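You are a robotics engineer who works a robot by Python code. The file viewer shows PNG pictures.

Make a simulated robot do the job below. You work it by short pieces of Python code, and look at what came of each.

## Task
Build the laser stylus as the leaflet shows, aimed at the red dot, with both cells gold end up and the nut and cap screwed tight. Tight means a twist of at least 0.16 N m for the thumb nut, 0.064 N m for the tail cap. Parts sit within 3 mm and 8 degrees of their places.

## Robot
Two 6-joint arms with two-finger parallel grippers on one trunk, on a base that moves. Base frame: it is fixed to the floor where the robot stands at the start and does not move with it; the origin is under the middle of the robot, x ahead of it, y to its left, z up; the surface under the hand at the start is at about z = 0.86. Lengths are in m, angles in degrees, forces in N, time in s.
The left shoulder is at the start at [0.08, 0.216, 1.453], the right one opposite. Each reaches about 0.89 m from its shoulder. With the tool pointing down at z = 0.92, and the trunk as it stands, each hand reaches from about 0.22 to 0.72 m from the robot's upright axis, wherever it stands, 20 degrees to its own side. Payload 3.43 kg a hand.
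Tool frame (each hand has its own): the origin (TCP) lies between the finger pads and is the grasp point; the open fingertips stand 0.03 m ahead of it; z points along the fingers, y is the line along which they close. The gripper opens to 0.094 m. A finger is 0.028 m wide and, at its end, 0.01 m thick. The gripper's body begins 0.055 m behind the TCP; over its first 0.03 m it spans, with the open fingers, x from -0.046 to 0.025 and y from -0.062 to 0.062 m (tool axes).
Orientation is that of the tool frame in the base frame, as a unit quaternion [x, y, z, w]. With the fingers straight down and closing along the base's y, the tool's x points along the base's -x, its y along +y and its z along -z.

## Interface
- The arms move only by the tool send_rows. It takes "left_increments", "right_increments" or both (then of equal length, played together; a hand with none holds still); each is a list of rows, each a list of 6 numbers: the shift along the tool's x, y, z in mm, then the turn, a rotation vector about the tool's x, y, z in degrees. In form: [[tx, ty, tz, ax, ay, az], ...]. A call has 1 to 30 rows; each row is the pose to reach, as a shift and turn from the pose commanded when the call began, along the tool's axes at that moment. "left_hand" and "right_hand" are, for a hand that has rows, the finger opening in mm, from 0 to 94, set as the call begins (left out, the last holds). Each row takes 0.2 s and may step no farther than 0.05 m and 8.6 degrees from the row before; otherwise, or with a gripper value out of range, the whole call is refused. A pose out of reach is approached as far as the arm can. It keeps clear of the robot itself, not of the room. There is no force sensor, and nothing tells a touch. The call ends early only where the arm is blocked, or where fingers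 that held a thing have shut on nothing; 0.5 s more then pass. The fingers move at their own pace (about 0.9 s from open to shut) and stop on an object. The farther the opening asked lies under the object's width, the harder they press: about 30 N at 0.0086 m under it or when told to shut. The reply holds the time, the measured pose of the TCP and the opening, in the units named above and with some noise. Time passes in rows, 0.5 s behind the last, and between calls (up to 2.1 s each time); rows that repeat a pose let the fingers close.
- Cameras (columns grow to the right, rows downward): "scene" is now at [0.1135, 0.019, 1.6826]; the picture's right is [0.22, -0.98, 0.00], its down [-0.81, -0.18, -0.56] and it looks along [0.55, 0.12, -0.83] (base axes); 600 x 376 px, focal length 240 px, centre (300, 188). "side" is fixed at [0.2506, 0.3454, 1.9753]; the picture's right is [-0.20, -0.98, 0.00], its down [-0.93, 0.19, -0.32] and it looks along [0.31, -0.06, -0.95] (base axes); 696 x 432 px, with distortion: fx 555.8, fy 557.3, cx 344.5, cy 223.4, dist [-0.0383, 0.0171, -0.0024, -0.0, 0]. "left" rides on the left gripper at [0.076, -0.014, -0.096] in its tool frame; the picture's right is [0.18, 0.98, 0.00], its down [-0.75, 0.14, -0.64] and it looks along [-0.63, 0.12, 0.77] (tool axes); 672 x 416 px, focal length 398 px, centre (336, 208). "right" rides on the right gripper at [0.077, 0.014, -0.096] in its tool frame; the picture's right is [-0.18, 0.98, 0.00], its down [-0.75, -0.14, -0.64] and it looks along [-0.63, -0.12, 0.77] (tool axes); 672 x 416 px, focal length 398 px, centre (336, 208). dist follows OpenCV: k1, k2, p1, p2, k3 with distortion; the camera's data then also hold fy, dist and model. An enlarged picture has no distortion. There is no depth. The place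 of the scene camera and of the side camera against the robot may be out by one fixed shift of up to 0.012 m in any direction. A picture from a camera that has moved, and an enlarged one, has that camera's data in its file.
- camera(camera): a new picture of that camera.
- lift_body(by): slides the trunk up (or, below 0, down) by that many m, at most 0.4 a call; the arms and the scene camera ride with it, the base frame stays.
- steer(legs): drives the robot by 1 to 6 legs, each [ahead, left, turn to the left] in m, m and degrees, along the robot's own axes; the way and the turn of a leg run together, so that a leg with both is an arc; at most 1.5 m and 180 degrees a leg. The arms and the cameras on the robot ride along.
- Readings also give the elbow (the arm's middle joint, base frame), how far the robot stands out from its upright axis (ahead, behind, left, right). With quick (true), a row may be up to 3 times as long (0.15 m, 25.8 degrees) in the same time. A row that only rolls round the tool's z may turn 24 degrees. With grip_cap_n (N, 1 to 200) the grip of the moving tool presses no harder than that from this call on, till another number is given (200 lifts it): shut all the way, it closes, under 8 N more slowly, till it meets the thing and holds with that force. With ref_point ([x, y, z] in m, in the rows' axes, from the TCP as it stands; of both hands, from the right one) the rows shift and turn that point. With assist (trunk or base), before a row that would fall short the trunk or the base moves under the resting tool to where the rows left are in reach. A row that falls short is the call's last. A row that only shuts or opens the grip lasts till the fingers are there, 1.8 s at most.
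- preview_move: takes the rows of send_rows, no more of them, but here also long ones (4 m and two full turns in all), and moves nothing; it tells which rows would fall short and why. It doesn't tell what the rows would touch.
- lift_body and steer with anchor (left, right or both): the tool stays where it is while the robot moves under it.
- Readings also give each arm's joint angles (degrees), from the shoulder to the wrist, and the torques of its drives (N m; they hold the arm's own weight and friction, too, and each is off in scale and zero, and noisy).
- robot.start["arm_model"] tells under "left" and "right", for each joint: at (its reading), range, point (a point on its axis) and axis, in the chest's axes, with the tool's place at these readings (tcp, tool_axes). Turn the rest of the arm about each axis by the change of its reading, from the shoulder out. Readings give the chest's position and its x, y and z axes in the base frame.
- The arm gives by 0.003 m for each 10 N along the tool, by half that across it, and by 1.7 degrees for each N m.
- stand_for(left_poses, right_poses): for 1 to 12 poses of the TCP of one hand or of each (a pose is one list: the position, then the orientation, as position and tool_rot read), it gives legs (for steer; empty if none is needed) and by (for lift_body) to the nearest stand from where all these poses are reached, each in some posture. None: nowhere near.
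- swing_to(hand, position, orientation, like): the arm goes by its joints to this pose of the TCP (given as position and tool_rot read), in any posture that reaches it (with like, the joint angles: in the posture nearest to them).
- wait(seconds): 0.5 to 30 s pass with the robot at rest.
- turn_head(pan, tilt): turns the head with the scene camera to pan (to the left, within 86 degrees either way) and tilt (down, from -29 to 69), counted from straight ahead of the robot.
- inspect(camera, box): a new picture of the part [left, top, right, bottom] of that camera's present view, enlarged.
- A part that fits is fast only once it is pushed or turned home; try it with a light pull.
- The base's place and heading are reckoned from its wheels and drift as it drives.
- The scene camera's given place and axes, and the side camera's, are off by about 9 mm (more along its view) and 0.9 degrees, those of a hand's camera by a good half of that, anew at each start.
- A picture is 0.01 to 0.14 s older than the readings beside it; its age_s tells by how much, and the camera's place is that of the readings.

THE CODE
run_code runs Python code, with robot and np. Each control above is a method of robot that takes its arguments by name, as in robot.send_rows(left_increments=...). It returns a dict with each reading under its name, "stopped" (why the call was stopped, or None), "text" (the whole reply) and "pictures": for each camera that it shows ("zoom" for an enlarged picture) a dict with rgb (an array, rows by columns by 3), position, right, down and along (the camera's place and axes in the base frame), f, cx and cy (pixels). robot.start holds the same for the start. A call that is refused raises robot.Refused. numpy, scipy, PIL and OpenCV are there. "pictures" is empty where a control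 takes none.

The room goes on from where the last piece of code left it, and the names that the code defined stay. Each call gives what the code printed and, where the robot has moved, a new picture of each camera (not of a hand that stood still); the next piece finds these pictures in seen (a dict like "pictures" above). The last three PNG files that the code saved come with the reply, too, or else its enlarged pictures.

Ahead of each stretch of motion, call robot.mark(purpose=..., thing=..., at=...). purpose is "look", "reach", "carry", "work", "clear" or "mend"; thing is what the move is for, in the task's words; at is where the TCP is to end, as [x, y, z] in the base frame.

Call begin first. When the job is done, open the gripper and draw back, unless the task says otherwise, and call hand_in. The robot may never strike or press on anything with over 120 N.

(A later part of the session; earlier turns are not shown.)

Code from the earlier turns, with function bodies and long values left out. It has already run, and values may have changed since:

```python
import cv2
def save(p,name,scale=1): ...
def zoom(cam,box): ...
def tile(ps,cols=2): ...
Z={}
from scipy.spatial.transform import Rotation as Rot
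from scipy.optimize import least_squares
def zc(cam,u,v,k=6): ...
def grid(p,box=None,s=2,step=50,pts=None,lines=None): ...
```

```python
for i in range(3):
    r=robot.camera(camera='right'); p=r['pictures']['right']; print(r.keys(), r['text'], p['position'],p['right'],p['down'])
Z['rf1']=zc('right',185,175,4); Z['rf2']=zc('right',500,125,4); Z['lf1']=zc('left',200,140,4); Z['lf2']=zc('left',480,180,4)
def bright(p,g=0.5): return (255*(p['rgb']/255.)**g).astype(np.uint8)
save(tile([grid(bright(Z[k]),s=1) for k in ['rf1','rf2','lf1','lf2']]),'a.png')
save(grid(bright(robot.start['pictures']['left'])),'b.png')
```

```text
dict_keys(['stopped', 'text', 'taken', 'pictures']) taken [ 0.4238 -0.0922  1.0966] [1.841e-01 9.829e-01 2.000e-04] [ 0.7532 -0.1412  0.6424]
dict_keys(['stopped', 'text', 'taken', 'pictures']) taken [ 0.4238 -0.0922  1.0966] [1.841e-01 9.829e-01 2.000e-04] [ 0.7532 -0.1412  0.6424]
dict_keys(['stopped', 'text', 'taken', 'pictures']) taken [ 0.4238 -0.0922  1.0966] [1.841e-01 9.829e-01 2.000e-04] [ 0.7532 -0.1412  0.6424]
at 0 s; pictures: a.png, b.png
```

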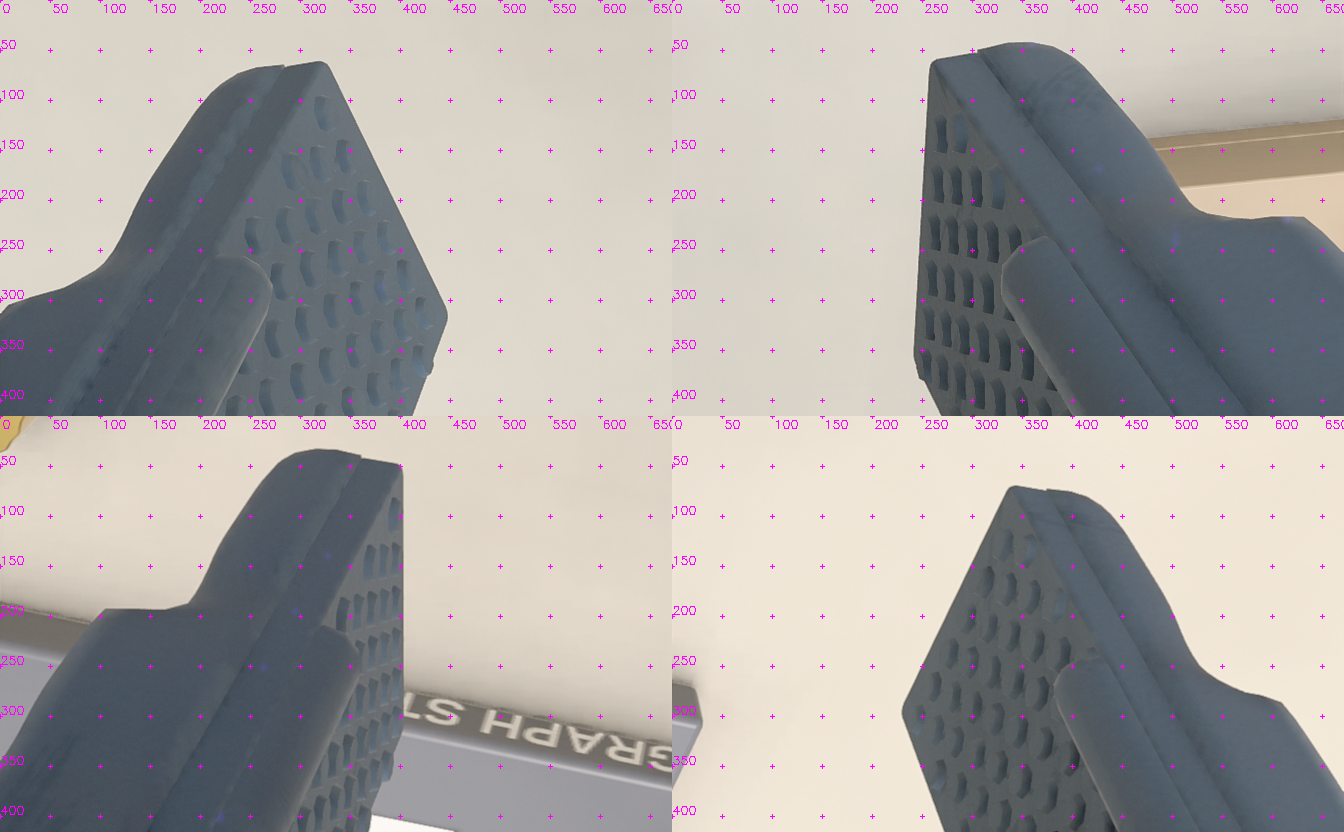

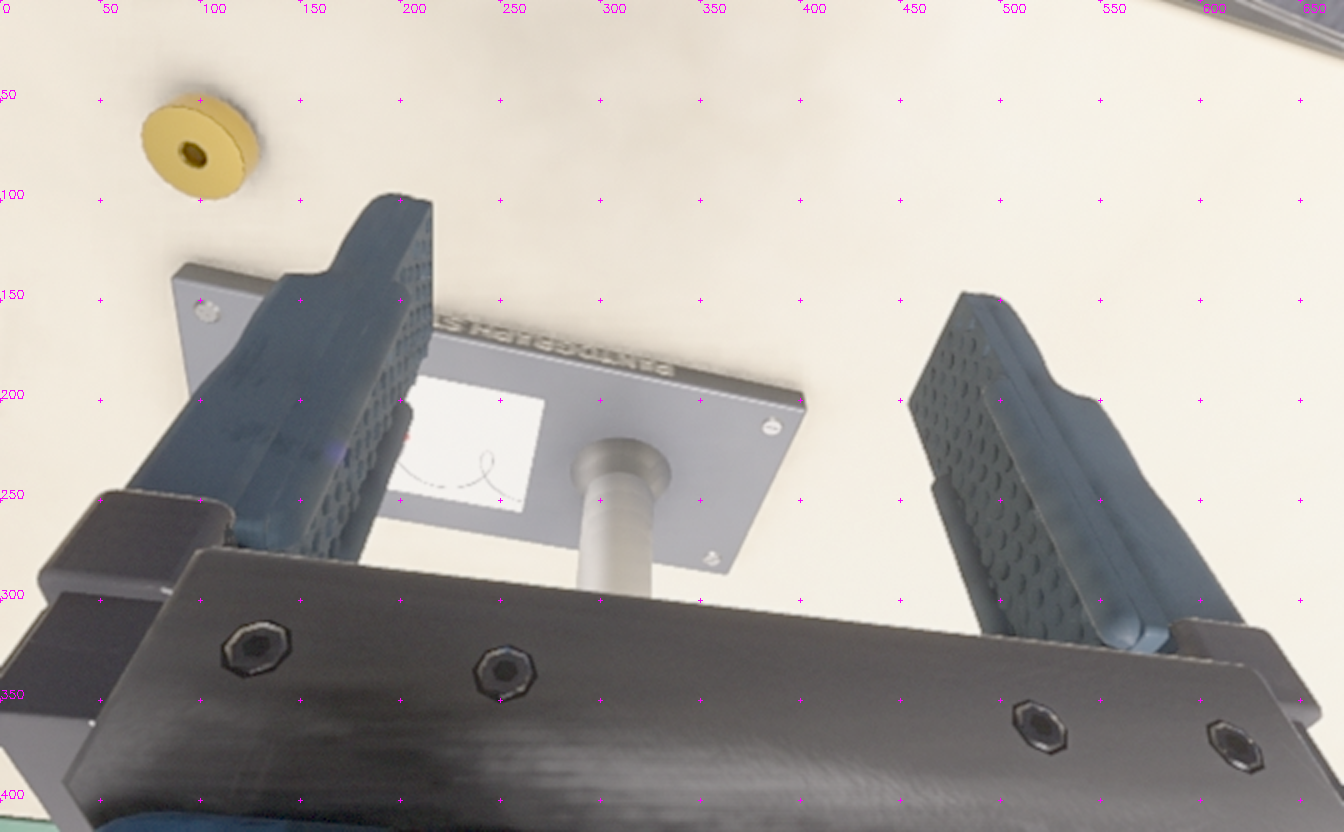

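```python
np.set_printoptions(precision=4,suppress=True,linewidth=150)
def camR(p):
    M=np.array([p['right'],p['down'],p['along']]).T
    U,_,Vt=np.linalg.svd(M); return U@Vt
RD=np.diag([-1.,1,-1])
S=robot.start
MOUNT={'left':(np.array([0.0763,-0.0143,-0.0958]),None),'right':(np.array([0.0763,0.0143,-0.0958]),None)}
for h in MOUNT: MOUNT[h]=(MOUNT[h][0],RD.T@camR(S['pictures'][h])); print(MOUNT[h])
class BA:
    def __init__(s): s.v={}; s.prior={}; s.obs=[]; s.cons=[]; s.poses={}
    def par(s,n,v,sig=None):
        s.v[n]=np.atleast_1d(np.array(v,float))
        if sig is not None: s.prior[n]=(s.v[n].copy(),np.ones(len(s.v[n]))*sig)
    def addpose(s,n,pos,R,sp=0.0004,sr=0.0012):
        s.poses[n]=(np.array(pos),np.array(R)); s.par('P'+n,np.zeros(6),np.array([sp]*3+[sr]*3))
    def tool(s,n,v=None):
        v=v or s.v; p,R=s.poses[n]; d=v['P'+n]; return p+d[:3],rod(d[3:])@R
    def cam(s,cam,pose,pic,v=None):
        v=v or s.v; d=v['C'+cam]
        if cam in MOUNT:
            if pose=='tool': p,R=np.zeros(3),np.eye(3)
            elif isinstance(pose,str): p,R=s.tool(pose,v)
            else: p,R=pose
            c=p+R@MOUNT[cam][0]; Rc=R@MOUNT[cam][1]
        else:
            c,Rc=FIX[cam]
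            if pose: c=c+v['T'+pose]
        return c+Rc@d[:3],Rc@rod(d[3:6])
    def proj(s,view,X,v=None):
        cam,pose,pic=view; c,R=s.cam(cam,pose,pic,v); q=(np.array(X)-c)@R
        return q[...,:2]/q[...,2:]*pic['f']+[pic['cx'],pic['cy']]
    def ray(s,view,uv):
        cam,pose,pic=view; c,R=s.cam(cam,pose,pic); d=R@np.array([(uv[0]-pic['cx'])/pic['f'],(uv[1]-pic['cy'])/pic['f'],1]); return c,d/np.linalg.norm(d)
    def atz(s,view,uv,z):
        c,d=s.ray(view,uv); return c+d*(z-c[2])/d[2]
    def add(s,view,pts,sc=1,sig=1.0):
        for n,uv in pts.items(): s.obs.append((view,n,np.array(uv,float)/sc,sig))
    def X(s,n,v=None):
        v=v or s.v
        return PT[n](v) if n in PT else v[n]
    def res(s,v):
        out=[];cc={};xc={}
        for view,n,uv,sig in s.obs:
            k=(view[0],view[1])
            if k not in cc: cc[k]=s.cam(*view,v)
            if n not in xc: xc[n]=s.X(n,v)
            c,R=cc[k]; q=(xc[n]-c)@R; pic=view[2]
            out.append((q[:2]/q[2]*pic['f']+(pic['cx'],pic['cy'])-uv)/sig)
        for n,(m,sg) in s.prior.items(): out.append((v[n]-m)/sg)
        for f in s.cons: out.append(np.atleast_1d(f(v)))
        return np.concatenate(out)
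    def solve(s,verbose=2.0):
        ks=list(s.v); idx=np.cumsum([0]+[len(s.v[k]) for k in ks])
        un=lambda x:{k:x[idx[i]:idx[i+1]] for i,k in enumerate(ks)}
        r=least_squares(lambda x:s.res(un(x)),np.concatenate([s.v[k] for k in ks]),x_scale=0.001,method='trf',max_nfev=25,ftol=1e-5)
        s.v=un(r.x); C=np.linalg.pinv(r.jac.T@r.jac); s.sd=un(np.sqrt(np.diag(C)))
        print('cost',r.cost,'n',len(r.fun),len(r.x))
        for i,(view,n,uv,sig) in enumerate(s.obs):
            e=r.fun[2*i:2*i+2]
            if np.hypot(*e)>verbose: print(' ',view[0],view[1],n,e*sig)
def rod(r): return cv2.Rodrigues(np.array(r,float))[0]
def Rz(a): c,s_=np.cos(a),np.sin(a); return np.array([[c,-s_,0],[s_,c,0],[0,0,1]])
FIX={c:(S['pictures'][c]['position'],camR(S['pictures'][c])) for c in ['side','scene']}
B=BA(); PT={}
for c in ['side','scene']: B.par('C'+c,np.zeros(6),np.array([.008,.008,.015,.012,.012,.012]))
for c in ['left','right']: B.par('C'+c,np.zeros(6),np.array([.004,.004,.008,.007,.007,.007]))
B.addpose('l0',[0.4704,0.3739,1.0002],RD); B.addpose('r0',[0.5002,-0.1071,1.0002],RD)
B.par('zt',0.86,0.01)
# base: x,y,yaw ; local u = along base x (far), w = along +y (left)
B.par('base',[0.56,0.32,0]); B.par('bz',0.87); B.par('scr',[0.037,0.092,0.001],np.array([1,1,0.001])); B.par('pap',[0,-0.03,0.028,0.047])
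def loc(o,x,y,z): return np.array([o[0]+np.cos(o[2])*x-np.sin(o[2])*y,o[1]+np.sin(o[2])*x+np.cos(o[2])*y,z])
SG={'FL':(1,1),'FR':(1,-1),'NL':(-1,1),'NR':(-1,-1)}
B.par('arm',[0.66,-0.06,0]); B.par('armd',[0.015,0.058,0.016]); B.par('holes',[0.04,0.01,-0.04,0.006])
B.par('rack',[0.55,0.1,0]); B.par('rackd',[0.022,0.066,0.014])
for k,(a,b) in SG.items():
    PT['scr'+k]=lambda v,a=a,b=b:loc(v['base'],a*v['scr'][0],b*v['scr'][1],v['bz'][0]+v['scr'][2])
    PT['pap'+k]=lambda v,a=a,b=b:loc(v['base'],v['pap'][0]+a*v['pap'][2],v['pap'][1]+b*v['pap'][3],v['bz'][0])
    PT['at'+k]=lambda v,a=a,b=b:loc(v['arm'],a*v['armd'][0],b*v['armd'][1],v['zt'][0]+v['armd'][2])
    PT['ab'+k]=lambda v,a=a,b=b:loc(v['arm'],a*v['armd'][0],b*v['armd'][1],v['zt'][0])
    PT['bh'+k]=lambda v,a=a,b=b:loc(v['arm'],a*v['holes'][1],v['holes'][0]+b*v['holes'][1],v['zt'][0]+v['armd'][2])
    PT['sh'+k]=lambda v,a=a,b=b:loc(v['arm'],a*v['holes'][3],v['holes'][2]+b*v['holes'][3],v['zt'][0]+v['armd'][2])
    PT['rt'+k]=lambda v,a=a,b=b:loc(v['rack'],a*v['rackd'][0],b*v['rackd'][1],v['zt'][0]+v['rackd'][2])
    PT['rb'+k]=lambda v,a=a,b=b:loc(v['rack'],a*v['rackd'][0],b*v['rackd'][1],v['zt'][0])
B.par('dotp',[0.56,0.29]); PT['dot']=lambda v:np.r_[v['dotp'],v['bz']]
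B.par('x1p',[0.57,0.32]); PT['x1']=lambda v:np.r_[v['x1p'],v['bz']]
B.par('post',[0.56,0.37]); B.par('postz',[0.96,0.99]); PT['shoulder']=lambda v:np.r_[v['post'],v['postz'][0]]; PT['stud']=lambda v:np.r_[v['post'],v['postz'][1]]
for n,x in dict(nut=[.48,.24,.872],cap=[.6,-.1,.878],las=[.55,.12,.93],c1=[.55,.08,.89],c2=[.55,.04,.89]).items(): B.par(n,x)
B.par('fw',[0.013,0.030],np.array([0.003,0.0003])); B.par('gs',[0.025,-0.068,0.021,0.04],0.01)
for k,(a,b) in SG.items(): PT['f'+k]=lambda v,a=a,b=b:np.array([a*v['fw'][0],b*0.047,v['fw'][1]])
for k,(i,b) in dict(gi1=(2,-1),gi2=(2,1),go1=(3,-1),go2=(3,1)).items(): PT[k]=lambda v,i=i,b=b:np.array([v['gs'][0],b*v['gs'][i],v['gs'][1]])
B.add(('side',None,Z['s_post']),dict(scrFL=(292,358),papFL=(768,344),papFR=(1326,270),papNR=(1376,589),dot=(1071,466),stud=(524,290),shoulder=(540,349),x1=(874,420)),2,.7)
B.add(('side',None,Z['s_base']),dict(scrNR=(923,388),nut=(956,702)),2,.7)
B.add(('scene',None,Z['c_base']),dict(stud=(331,48),shoulder=(352,107),papFL=(549,240),papFR=(824,310),papNR=(760,457),papNL=(477,382),dot=(652,346),scrFR=(872,298),scrNR=(790,488),nut=(716,634),x1=(575,291)),2,.7)
B.add(('left','l0',Z['l_base']),dict(scrNL=(1121,354),scrFL=(955,721),papNL=(490,278),papFL=(427,587),x1=(324,487)),2,.7)
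B.add(('left','l0',Z['l_nut']),dict(nut=(316,235)),1,1.5); B.add(('left','l0',Z['l_b2']),dict(scrNR=(241,259)),1,1.5)
B.add(('side',None,Z['s_rack']),dict(rtFL=(296,357),rtFR=(1063,256),rtNR=(1121,516),rtNL=(344,620),rbNL=(335,646),rbNR=(1103,543),las=(544,319),c1=(779,396),c2=(1003,366)),2,.7)
B.add(('scene',None,Z['c_rack']),dict(rtFL=(241,359),rtFR=(655,463),rtNR=(621,594),rtNL=(197,484),rbNL=(197,507),rbNR=(616,616),las=(310,316),c1=(459,453),c2=(582,485),atFL=(838,108),atNL=(797,176),abNL=(792,201),bhFL=(849,128),bhFR=(906,153),bhNR=(883,195),bhNL=(826,169)),2,.7)
B.add(('side',None,Z['s_arm']),dict(atFL=(359,201),atFR=(993,257),atNR=(993,417),atNL=(354,360),abNL=(336,398),abNR=(968,455),bhFL=(395,233),bhFR=(510,243),bhNR=(508,345),bhNL=(392,334),shFL=(873,295),shFR=(945,301),shNR=(944,365),shNL=(872,358),cap=(947,642)),2,.7)
B.add(('right','r0',Z['r_arm']),dict(atNR=(180,578),atNL=(1204,659),atFR=(145,752),abNR=(180,468),abNL=(1172,549),shNR=(248,640),shNL=(363,649),shFL=(345,717),shFR=(234,709),bhNR=(948,674),bhNL=(1128,687),bhFR=(899,780),cap=(324,306)),2,.8)
B.add(('right','r0',Z['r_cell']),dict(c2=(521,317)),1,2)
B.add(('right','tool',Z['rf1']),dict(fFR=(325,60),fNR=(449,318)),1,3); B.add(('right','tool',Z['rf2']),dict(fFL=(258,60),fNL=(241,362)),1,3)
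B.add(('left','tool',Z['lf1']),dict(fFR=(403,47),fNR=(404,317)),1,3); B.add(('left','tool',Z['lf2']),dict(fFL=(339,68),fNL=(228,296)),1,3)
B.add(('left','tool',S['pictures']['left']),dict(go1=(128,324),gi1=(252.5,336),gi2=(520,363),go2=(617.5,373)),1,1)
B.add(('right','tool',S['pictures']['right']),dict(gi2=(483.5,386.5),go2=(654,371)),1,1.5)
import time; t0=time.time(); B.solve(); print(time.time()-t0)
for k in B.v: print(k,B.v[k],B.sd[k])
```

```text
(array([ 0.0763, -0.0143, -0.0958]), array([[ 0.1845, -0.7532, -0.6314],
       [ 0.9828,  0.1422,  0.1177],
       [ 0.0011, -0.6423,  0.7665]]))
(array([ 0.0763,  0.0143, -0.0958]), array([[-0.1841, -0.7532, -0.6315],
       [ 0.9829, -0.1412, -0.1181],
       [-0.0002, -0.6424,  0.7664]]))
cost 446.29891913116603 n 238 93
  side None scrFL [0.8096 1.2261]
  side None stud [ 0.0651 -1.8031]
  side None nut [-1.8813 -0.8635]
  scene None stud [0.1976 1.9827]
  scene None shoulder [-2.3007  0.1222]
  scene None papFL [-1.4869 -1.7807]
  scene None papNR [1.7115 0.5009]
  scene None papNL [-1.0827 -0.924 ]
  scene None scrNR [2.0793 1.4247]
  scene None x1 [-0.585  -1.3691]
  left l0 scrFL [-0.0431  1.7294]
  side None rtFL [-1.5753  0.5011]
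  side None rtFR [-2.1224  0.1865]
  side None rtNR [ 0.0954 -1.6017]
  side None rtNL [-0.2295 -1.3966]
  side None c2 [2.9941 6.3218]
  scene None rtNR [1.543  1.4631]
  scene None rtNL [ 1.6489 -0.2727]
  scene None rbNR [0.3818 1.7056]
  scene None c2 [-8.1115 -5.9258]
  scene None atNL [ 1.7272 -0.9843]
  side None atFR [-1.6157  0.9976]
  side None atNR [-1.2489 -0.6903]
  side None atNL [ 0.7259 -1.3546]
  side None abNL [ 1.8815 -0.2365]
  side None shFR [-1.6546  0.5025]
  side None shNR [-1.1051 -0.9389]
  side None cap [ 2.6873 -2.6703]
  right r0 atNL [ 2.2003 -0.5511]
  right r0 atFR [-1.8975  2.0301]
  right r0 shFR [-1.9741  0.18  ]
  right r0 bhNR [ 1.6    -1.1798]
  right r0 bhNL [ 1.7105 -0.6131]
  right r0 cap [ 1.927  -1.9766]
  right r0 c2 [-6.5968 10.916 ]
  right tool fFL [-4.4778 -5.1799]
0.42862582206726074
Cside [ 0.008   0.0676 -0.0042  0.0552 -0.0068  0.0185] [0.0034 0.0034 0.0023 0.0031 0.0028 0.0016]
Cscene [-0.051  -0.0011  0.0141 -0.0089  0.0703 -0.0016] [0.0028 0.0029 0.0017 0.0033 0.0028 0.0017]
Cleft [-0.0029 -0.0013 -0.001   0.0051 -0.0052  0.0083] [0.0005 0.0005 0.0004 0.0032 0.003  0.0015]
Cright [-0.0005 -0.002   0.0142  0.0032  0.0105  0.0067] [0.0003 0.0004 0.0004 0.0029 0.0024 0.0016]
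Pl0 [-0.0008 -0.0001  0.0001  0.0016 -0.0002 -0.0017] [0.0004 0.0004 0.0004 0.0011 0.0012 0.0011]
Pr0 [ 0.001  -0.     -0.      0.0028  0.0003 -0.0015] [0.0004 0.0004 0.0004 0.0011 0.0012 0.0012]
zt [0.8642] [0.0011]
base [ 0.6044  0.3251 -0.0819] [0.0008 0.0006 0.0018]
bz [0.8711] [0.0012]
scr [0.0389 0.0981 0.0019] [0.0002 0.0003 0.0004]
pap [ 0.0008 -0.0347  0.0301  0.0495] [0.0003 0.0002 0.0001 0.0002]
arm [ 0.7257 -0.0975 -0.3308] [0.0011 0.0008 0.0022]
armd [0.0167 0.0583 0.0151] [0.0001 0.0002 0.0002]
holes [ 0.0408  0.0106 -0.0429  0.0065] [0.0001 0.0001 0.0001 0.0001]
rack [ 0.5823  0.0695 -0.0806] [0.0007 0.0005 0.0021]
rackd [0.0248 0.0688 0.0152] [0.0001 0.0002 0.0005]
dotp [0.6021 0.2903] [0.0008 0.0006]
x1p [0.6182 0.322 ] [0.0009 0.0006]
post [0.6003 0.3743] [0.0009 0.0008]
postz [0.9754 1.0016] [0.0015 0.0014]
nut [0.5003 0.2392 0.8772] [0.0006 0.0006 0.0011]
cap [ 0.6475 -0.1237  0.883 ] [0.001  0.0007 0.0011]
las [0.575  0.1123 0.9681] [0.0009 0.0007 0.0018]
c1 [0.5772 0.0616 0.9044] [0.0009 0.0007 0.0018]
c2 [0.5632 0.0294 0.9274] [0.0006 0.0006 0.0008]
fw [0.0136 0.0299] [0.0001 0.0003]
gs [ 0.0256 -0.0637  0.0204  0.0373] [0.001  0.0006 0.0003 0.0006]
at 0 s; pictures: none, as the robot has not moved
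```

```python
B.obs=[(v,('c1' if (v[0]=='right' and n=='c2') else n),uv,s) for v,n,uv,s in B.obs]
B.solve()
for k in B.v: print(k,B.v[k],B.sd[k])
```

```text
cost 16.133916683552354 n 238 93
Cside [-0.0006  0.0035 -0.0129  0.0024 -0.0004  0.007 ] [0.0035 0.0037 0.0024 0.0033 0.0028 0.0016]
Cscene [ 0.0072 -0.0001  0.0089 -0.0055  0.0118  0.0015] [0.003  0.0032 0.0018 0.0034 0.003  0.0018]
Cleft [-0.0042 -0.0017 -0.001   0.0023  0.0032  0.0021] [0.0005 0.0005 0.0004 0.0033 0.0031 0.0015]
Cright [-0.     -0.0023  0.0143  0.001   0.008  -0.003 ] [0.0003 0.0004 0.0004 0.0029 0.0024 0.0016]
Pl0 [ 0.0001  0.      0.     -0.     -0.0001  0.0001] [0.0004 0.0004 0.0004 0.0011 0.0012 0.0011]
Pr0 [-0.0001  0.     -0.      0.      0.0001  0.0002] [0.0004 0.0004 0.0004 0.0011 0.0012 0.0012]
zt [0.8583] [0.0012]
base [ 0.6076  0.3264 -0.0703] [0.0008 0.0006 0.0018]
bz [0.8705] [0.0012]
scr [0.039  0.0989 0.0007] [0.0002 0.0003 0.0004]
pap [ 0.0001 -0.0349  0.0301  0.05  ] [0.0003 0.0002 0.0001 0.0002]
arm [ 0.7321 -0.0972 -0.3104] [0.0011 0.0008 0.0022]
armd [0.0167 0.0593 0.0157] [0.0001 0.0002 0.0002]
holes [ 0.0415  0.0107 -0.0435  0.0066] [0.0002 0.0001 0.0001 0.0001]
rack [ 0.5893  0.067  -0.0709] [0.0007 0.0005 0.0021]
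rackd [0.0249 0.0698 0.015 ] [0.0001 0.0002 0.0005]
dotp [0.6052 0.2915] [0.0008 0.0006]
x1p [0.6208 0.3238] [0.0009 0.0006]
post [0.6109 0.3763] [0.0009 0.0008]
postz [0.9683 0.9968] [0.0014 0.0014]
nut [0.5051 0.2375 0.8728] [0.0006 0.0006 0.001 ]
cap [ 0.6556 -0.1254  0.8754] [0.001  0.0007 0.0011]
las [0.5918 0.1068 0.9479] [0.0009 0.0007 0.0016]
c1 [0.5885 0.057  0.8908] [0.0007 0.0006 0.0009]
c2 [0.5855 0.0172 0.8911] [0.0009 0.0007 0.0017]
fw [0.0136 0.03  ] [0.0001 0.0003]
gs [ 0.0242 -0.0626  0.0212  0.0386] [0.0009 0.0006 0.0003 0.0006]
at 0 s; pictures: none, as the robot has not moved
```

```python
def tri(rays):
    A=np.zeros((3,3));b=np.zeros(3)
    for c,d in rays: M=np.eye(3)-np.outer(d,d); A+=M; b+=M@c
    X=np.linalg.solve(A,b); return X,[round(np.linalg.norm(np.cross(X-c,d))*1000,2) for c,d in rays]
Z['s_leaf']=zoom('side',[80,45,335,210]); Z['c_leaf']=zoom('scene',[165,70,285,175])
vs=('side',None,Z['s_leaf']); vc=('scene',None,Z['c_leaf'])
print('TR',tri([B.ray(vs,(627,19)),B.ray(vc,(469,93))])); print('TL',tri([B.ray(vs,(21,86)),B.ray(vc,(114,23))])); print('BR',tri([B.ray(vs,(664,362)),B.ray(vc,(444,358))])); print('BL',B.atz(vs,(161,421),.859))
vs=('side',None,S['pictures']['side']); vc=('scene',None,S['pictures']['scene'])
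print('edge',B.atz(vs,(612,285),.859),B.atz(vs,(22,366),.859))
print('leg foot',B.atz(vs,(497,330),0),B.atz(vc,(347,308),0),B.atz(vs,(174,375),0))
print('base front',tri([B.ray(vs,(547,388)),B.ray(vc,(356,354))]),B.atz(vs,(490,377),.25),B.atz(vc,(290,318),.25))
AM=S['arm_model']
def fk(h,q):
    m=AM[h]; R=np.eye(3); t=np.zeros(3)
    for i in range(7):
        a=np.array(m['axis'][i])
        if not a.any(): continue
        Ri=rod(a/np.linalg.norm(a)*np.radians(q[i]-m['at'][i])); p=np.array(m['point'][i])
        t=t+R@(p-Ri@p); R=R@Ri
    return R@np.array(m['tcp'])+t, R@np.array(m['tool_axes']).T
def down(psi): return Rz(np.radians(psi-180))@RD
def ik(h,p,R,stand,q0=None):
    Rb=Rz(np.radians(stand[2])); pl=Rb.T@(np.array(p)-[stand[0],stand[1],stand[3]]); Rl=Rb.T@R
    def f(x):
        a,b=fk(h,np.insert(x,2,0)); return np.r_[(a-pl)*1000,Rot.from_matrix(b.T@Rl).as_rotvec()*200]
    r=least_squares(f,np.delete(np.array(AM[h]['at'] if q0 is None else q0),2)); return np.insert(r.x,2,0).round(1),round(np.abs(r.fun).max(),2)
for st in [(0.047,0.088,15,1.4525),(0.06,0.07,17,1.4525)]:
    print(st)
    for h,n,p,psi in [('right','arm',[.73,-.1,.89],252),('right','post',[.608,.334,1.0],86),('right','posthi',[.608,.334,1.045],86),('right','las',[.592,.107,.96],176),('right','lashi',[.592,.107,1.0],176),('right','dot',[.605,.2915,1.10],176),('right','c2',[.585,.017,.95],176),('right','cap',[.656,-.125,.89],176),('left','nut',[.505,.2375,.89],270),('left','post',[.611,.376,1.045],270),('left','las',[.592,.107,.96],176),('left','dot',[.605,.2915,1.10],176)]:
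        print(h,n,*ik(h,p,down(psi),st))
```

```text
TR (array([0.863 , 0.2768, 1.1248]), [np.float64(0.1), np.float64(0.1)])
TL (array([0.8948, 0.6941, 1.1262]), [np.float64(1.13), np.float64(1.13)])
BR (array([0.714 , 0.2891, 0.8622]), [np.float64(0.55), np.float64(0.55)])
BL [0.7501 0.707  0.859 ]
edge [ 0.3687 -0.2396  0.859 ] [0.4573 0.9555 0.859 ]
leg foot [ 0.3955 -0.2314  0.    ] [ 0.3999 -0.244   0.    ] [0.4799 0.905  0.    ]
base front (array([ 0.172 , -0.2979,  0.1196]), [np.float64(3.58), np.float64(3.58)]) [ 0.246  -0.0967  0.25  ] [0.2464 0.0814 0.25  ]
(0.047, 0.088, 15, 1.4525)
right arm [ 15.   35.8   0.   45.3  -0.  -81.1 -72. ] 0.0
right post [-30.4  47.2   0.   44.3   0.  -91.5 139.4] 0.0
right posthi [-30.4  47.    0.   52.8   0.  -99.8 139.4] 0.0
right las [ -11.6   17.6    0.    87.4    0.  -105.    30.6] 0.0
right lashi [ -11.6   18.9    0.    92.8    0.  -111.7   30.6] 0.0
right dot [ -27.6   42.5    0.    71.2    0.  -113.8   46.6] 0.0
right c2 [  -1.1   11.1    0.    94.7    0.  -105.8   20.1] 0.0
right cap [ 18.   20.    0.   71.3  -0.  -91.3   1. ] 0.0
left nut [-25.3  14.2   0.   79.7   0.  -93.9 100.3] 0.0
left post [  -8.8   34.4    0.    75.9    0.  -110.3   83.8] 0.0
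left las [-36.8  36.4   0.   56.9   0.  -93.4  17.8] 0.0
left dot [ -17.7   35.9    0.    83.5    0.  -119.5   -1.3] 0.0
(0.06, 0.07, 17, 1.4525)
right arm [ 15.6  30.9   0.   53.8  -0.  -84.8 -70.6] 0.0
right post [-30.6  46.1   0.   46.4   0.  -92.5 141.6] 0.0
right posthi [ -30.6   46.1    0.    54.5    0.  -100.6  141.6] 0.0
right las [ -12.2   15.8    0.    90.     0.  -105.8   33.3] 0.0
right lashi [ -12.2   17.2    0.    95.3    0.  -112.5   33.3] 0.0
right dot [ -27.9   41.7    0.    72.9    0.  -114.6   48.9] 0.0
right c2 [  -1.6    8.8    0.    97.7    0.  -106.5   22.6] 0.0
right cap [ 18.5  16.4   0.   76.6  -0.  -93.    2.5] 0.0
left nut [-25.2  12.8   0.   81.5   0.  -94.4  98.2] 0.0
left post [  -8.9   33.9    0.    76.7    0.  -110.6   81.9] 0.0
left las [-37.4  34.1   0.   61.1   0.  -95.2  16.4] 0.0
left dot [ -17.9   35.1    0.    85.     0.  -120.1   -3.1] 0.0
at 0 s; pictures: 034_zoom.png, 035_zoom.png
```

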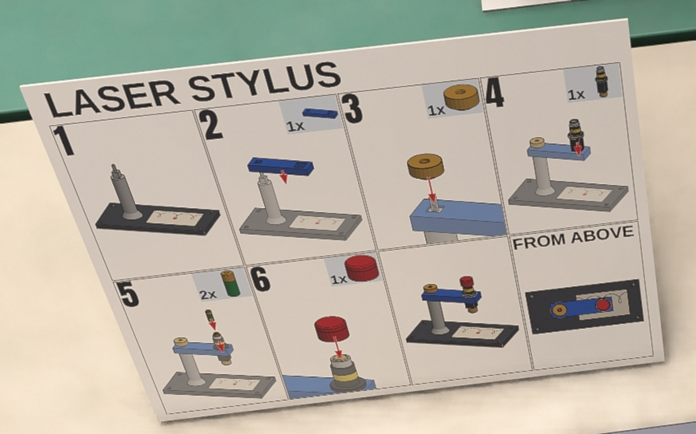

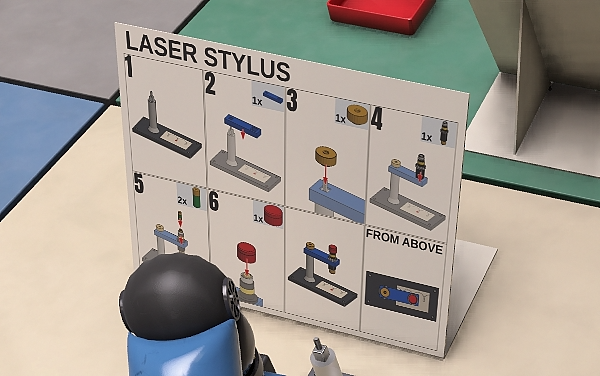

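```python
robot.mark(purpose='reach',thing='blue arm of the laser stylus',at=[0.732,-0.097,0.891])
r=robot.steer(legs=[[0.056,0.078,15]]); print(r['text']); last=r
```

```text
t: 1.9
left_position: [0.4028, 0.5688, 1.0004]
left_tool_rot: [-0.13, 0.992, -0.001, 0.0]
left_gripper_width: 0.0938
left_joint angles: [22.1, 12.9, 0.0, 101.5, 0.0, -114.4, -22.1]
left_joint torques: [0.18, 15.94, -0.11, 7.94, 0.02, -0.03, 0.16]
left_elbow: [0.1587, 0.3828, 1.1089]
right_position: [0.556, 0.1123, 1.0013]
right_tool_rot: [-0.13, 0.992, -0.001, -0.001]
right_gripper_width: 0.0939
right_joint angles: [-14.5, 14.8, 0.0, 98.8, 0.0, -113.7, 14.5]
right_joint torques: [0.68, 12.96, -0.73, 7.91, -0.02, -0.12, 0.07]
right_elbow: [0.2907, -0.0391, 1.1136]
trunk travel left (down, up): [-0.784, 0.056]
robot x, y, heading: [0.0487, 0.0879, 15.0]
stands out: [0.548, 0.393, 0.437, 0.383]
chest position: [0.0459, 0.0866, 1.4527]
chest axes: [[0.9657, 0.2596, -0.0002], [-0.2596, 0.9657, -0.0011], [-0.0001, 0.0011, 1.0]]
head pan, tilt: [12.8, 55.7]
at 2 s; pictures: scene, right, left, side
```

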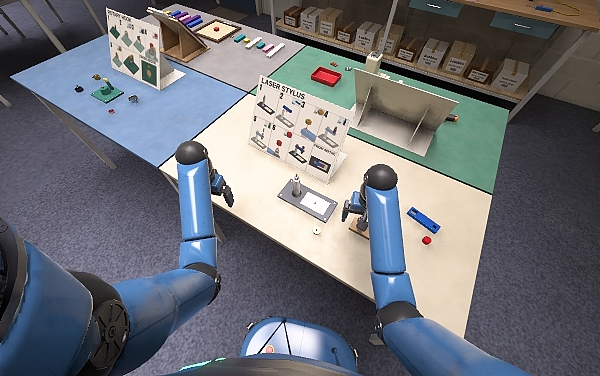

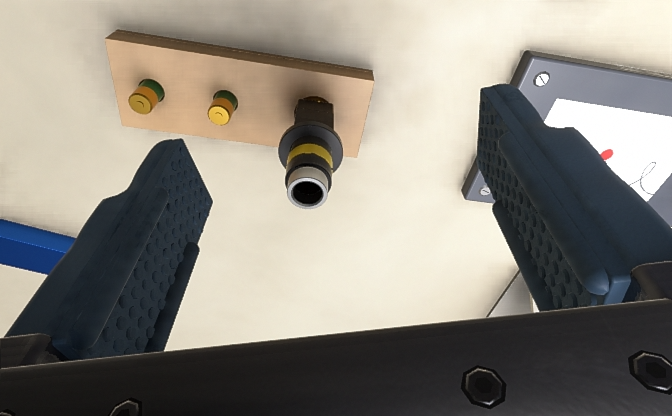

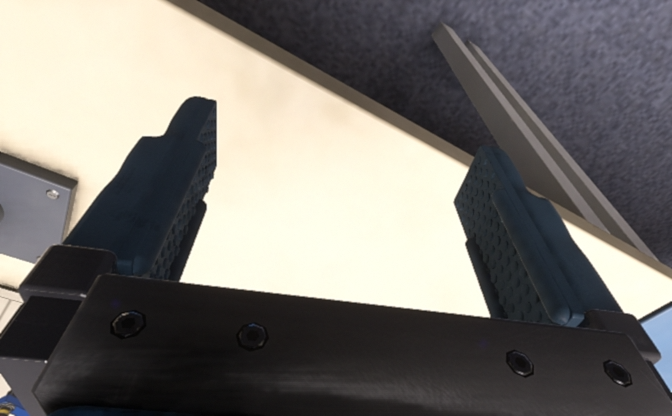

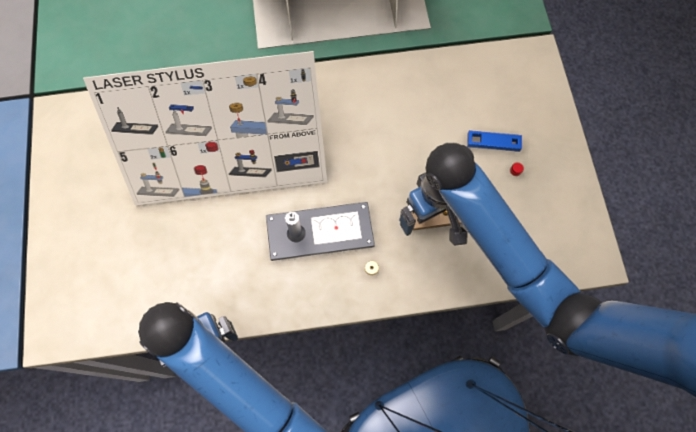

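```python
st1=last; seen1=dict(seen)
for k,p in seen.items(): print(k,{a:b for a,b in p.items() if a!='rgb'})
print(last['right_tool_rot'],last['right_position'])
Z['r1_rack']=zoom('right',[90,20,400,212]); Z['r1_las']=zoom('right',[215,90,409,214]); Z['r1_base']=zoom('right',[440,45,672,205])
Z['c1_base']=zc('scene',310,205); Z['c1_arm']=zc('scene',420,222); Z['l1_base']=zc('left',50,205,4); Z['s1_base']=zc('side',320,230)
save(grid(Z['r1_rack']),'a.png'); save(grid(bright(Z['r1_las'],.6)),'b.png'); save(grid(Z['r1_base']),'c.png')
print(Z['r1_rack']['position'],Z['r1_las']['position'],Z['c1_base']['position'])
```

```text
scene {'position': array([0.15  , 0.1344, 1.6825]), 'right': array([ 0.4673, -0.8841,  0.001 ]), 'down': array([-0.7306, -0.3869, -0.5626]), 'along': array([ 0.4978,  0.2622, -0.8267]), 'f': 240.3, 'cx': 300.0, 'cy': 188.0, 'age_s': 0.038}
right {'position': array([0.4785, 0.107 , 1.0964]), 'right': array([-0.0775,  0.997 , -0.0013]), 'down': array([0.7639, 0.0602, 0.6425]), 'along': array([ 0.6407,  0.0488, -0.7663]), 'f': 398.1, 'cx': 336.0, 'cy': 208.0, 'age_s': 0.016}
left {'position': array([0.3321, 0.5352, 1.0959]), 'right': array([-0.4331,  0.9014, -0.0006]), 'down': array([0.6913, 0.3326, 0.6415]), 'along': array([ 0.5784,  0.2774, -0.7672]), 'f': 398.1, 'cx': 336.0, 'cy': 208.0, 'age_s': 0.045}
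side {'position': array([0.2506, 0.3453, 1.9753]), 'right': array([-0.2016, -0.9795,  0.    ]), 'down': array([-0.9292,  0.1912, -0.3163]), 'along': array([ 0.3098, -0.0637, -0.9487]), 'f': 555.8, 'cx': 344.5, 'cy': 223.4, 'fy': 557.3, 'dist': array([-0.0383,  0.0171, -0.0024, -0.    ,  0.    ]), 'model': 'radial', 'age_s': 0.098}
[-0.13, 0.992, -0.001, -0.001] [0.556, 0.1123, 1.0013]
[0.4785 0.107  1.0964] [0.4785 0.107  1.0964] [0.15   0.1344 1.6825]
at 2 s; pictures: a.png, b.png, c.png
```

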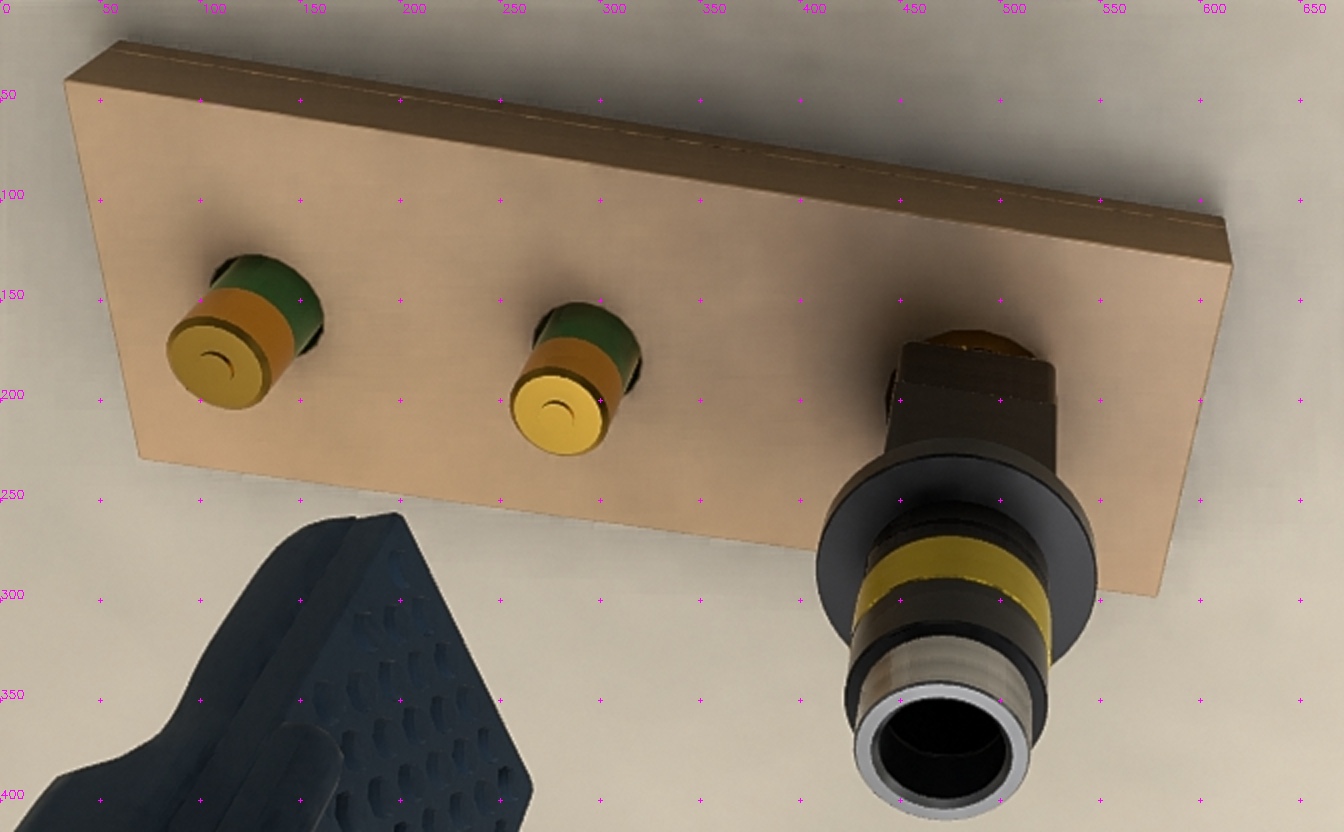

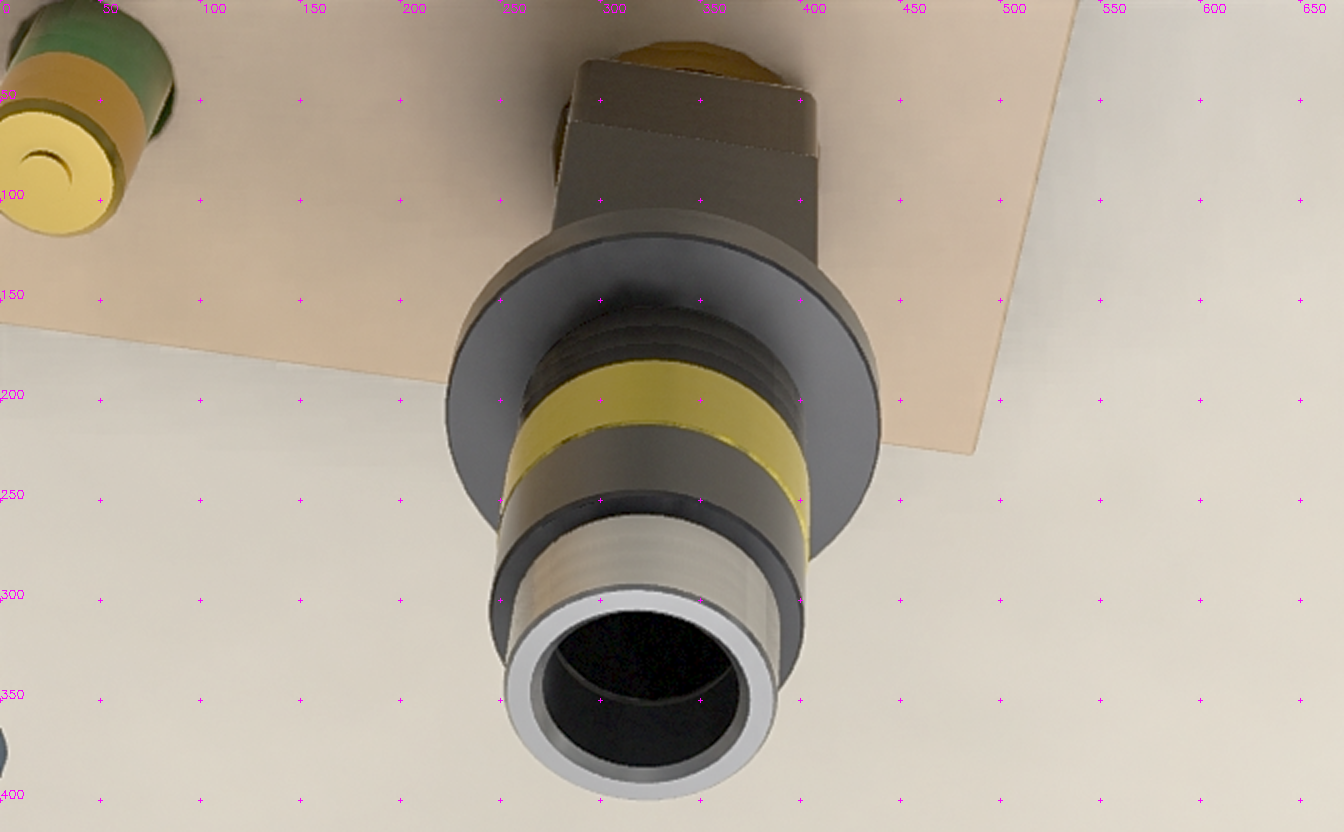

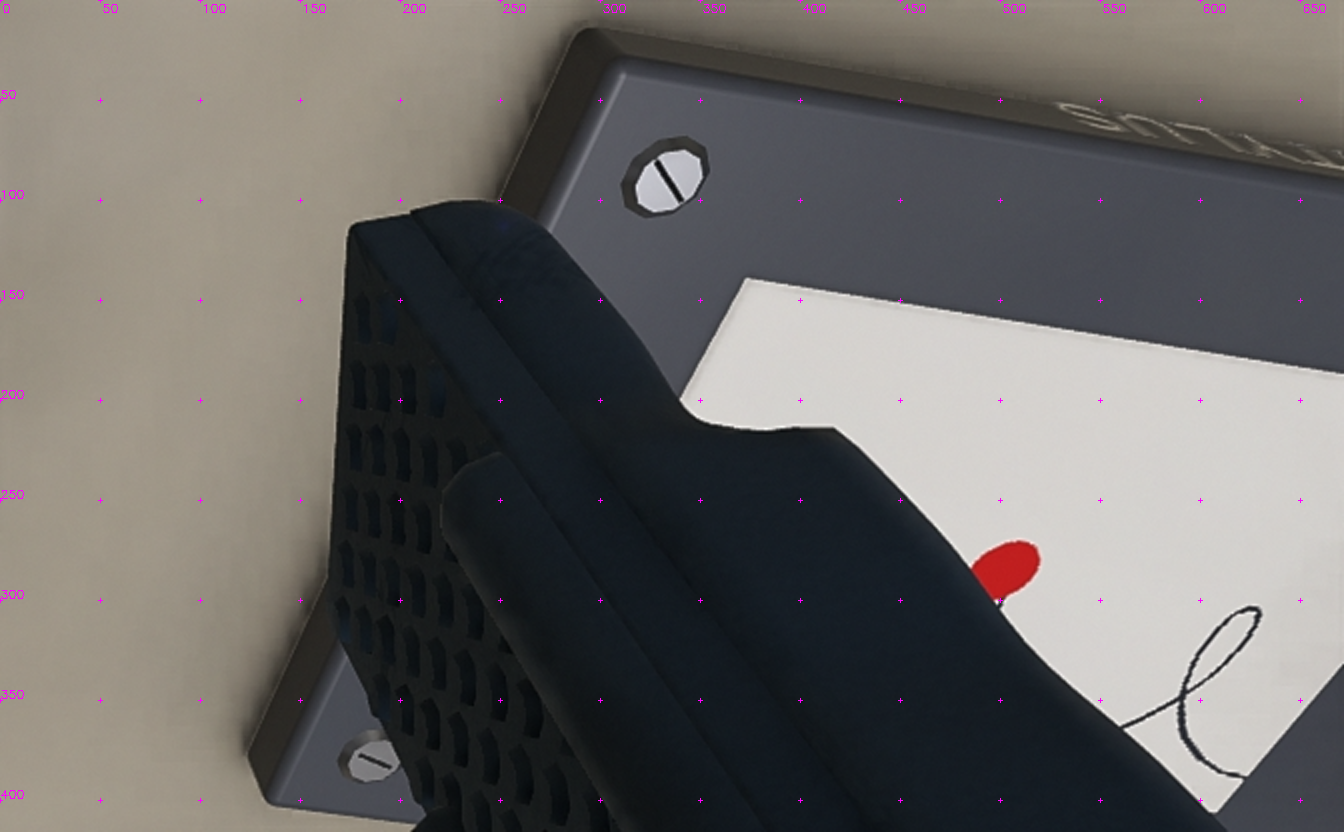

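```python
save(grid(Z['c1_base']),'a.png'); save(grid(Z['c1_arm']),'b.png'); save(grid(Z['l1_base']),'c.png')
```

```text
at 2 s; pictures: a.png, b.png, c.png
```

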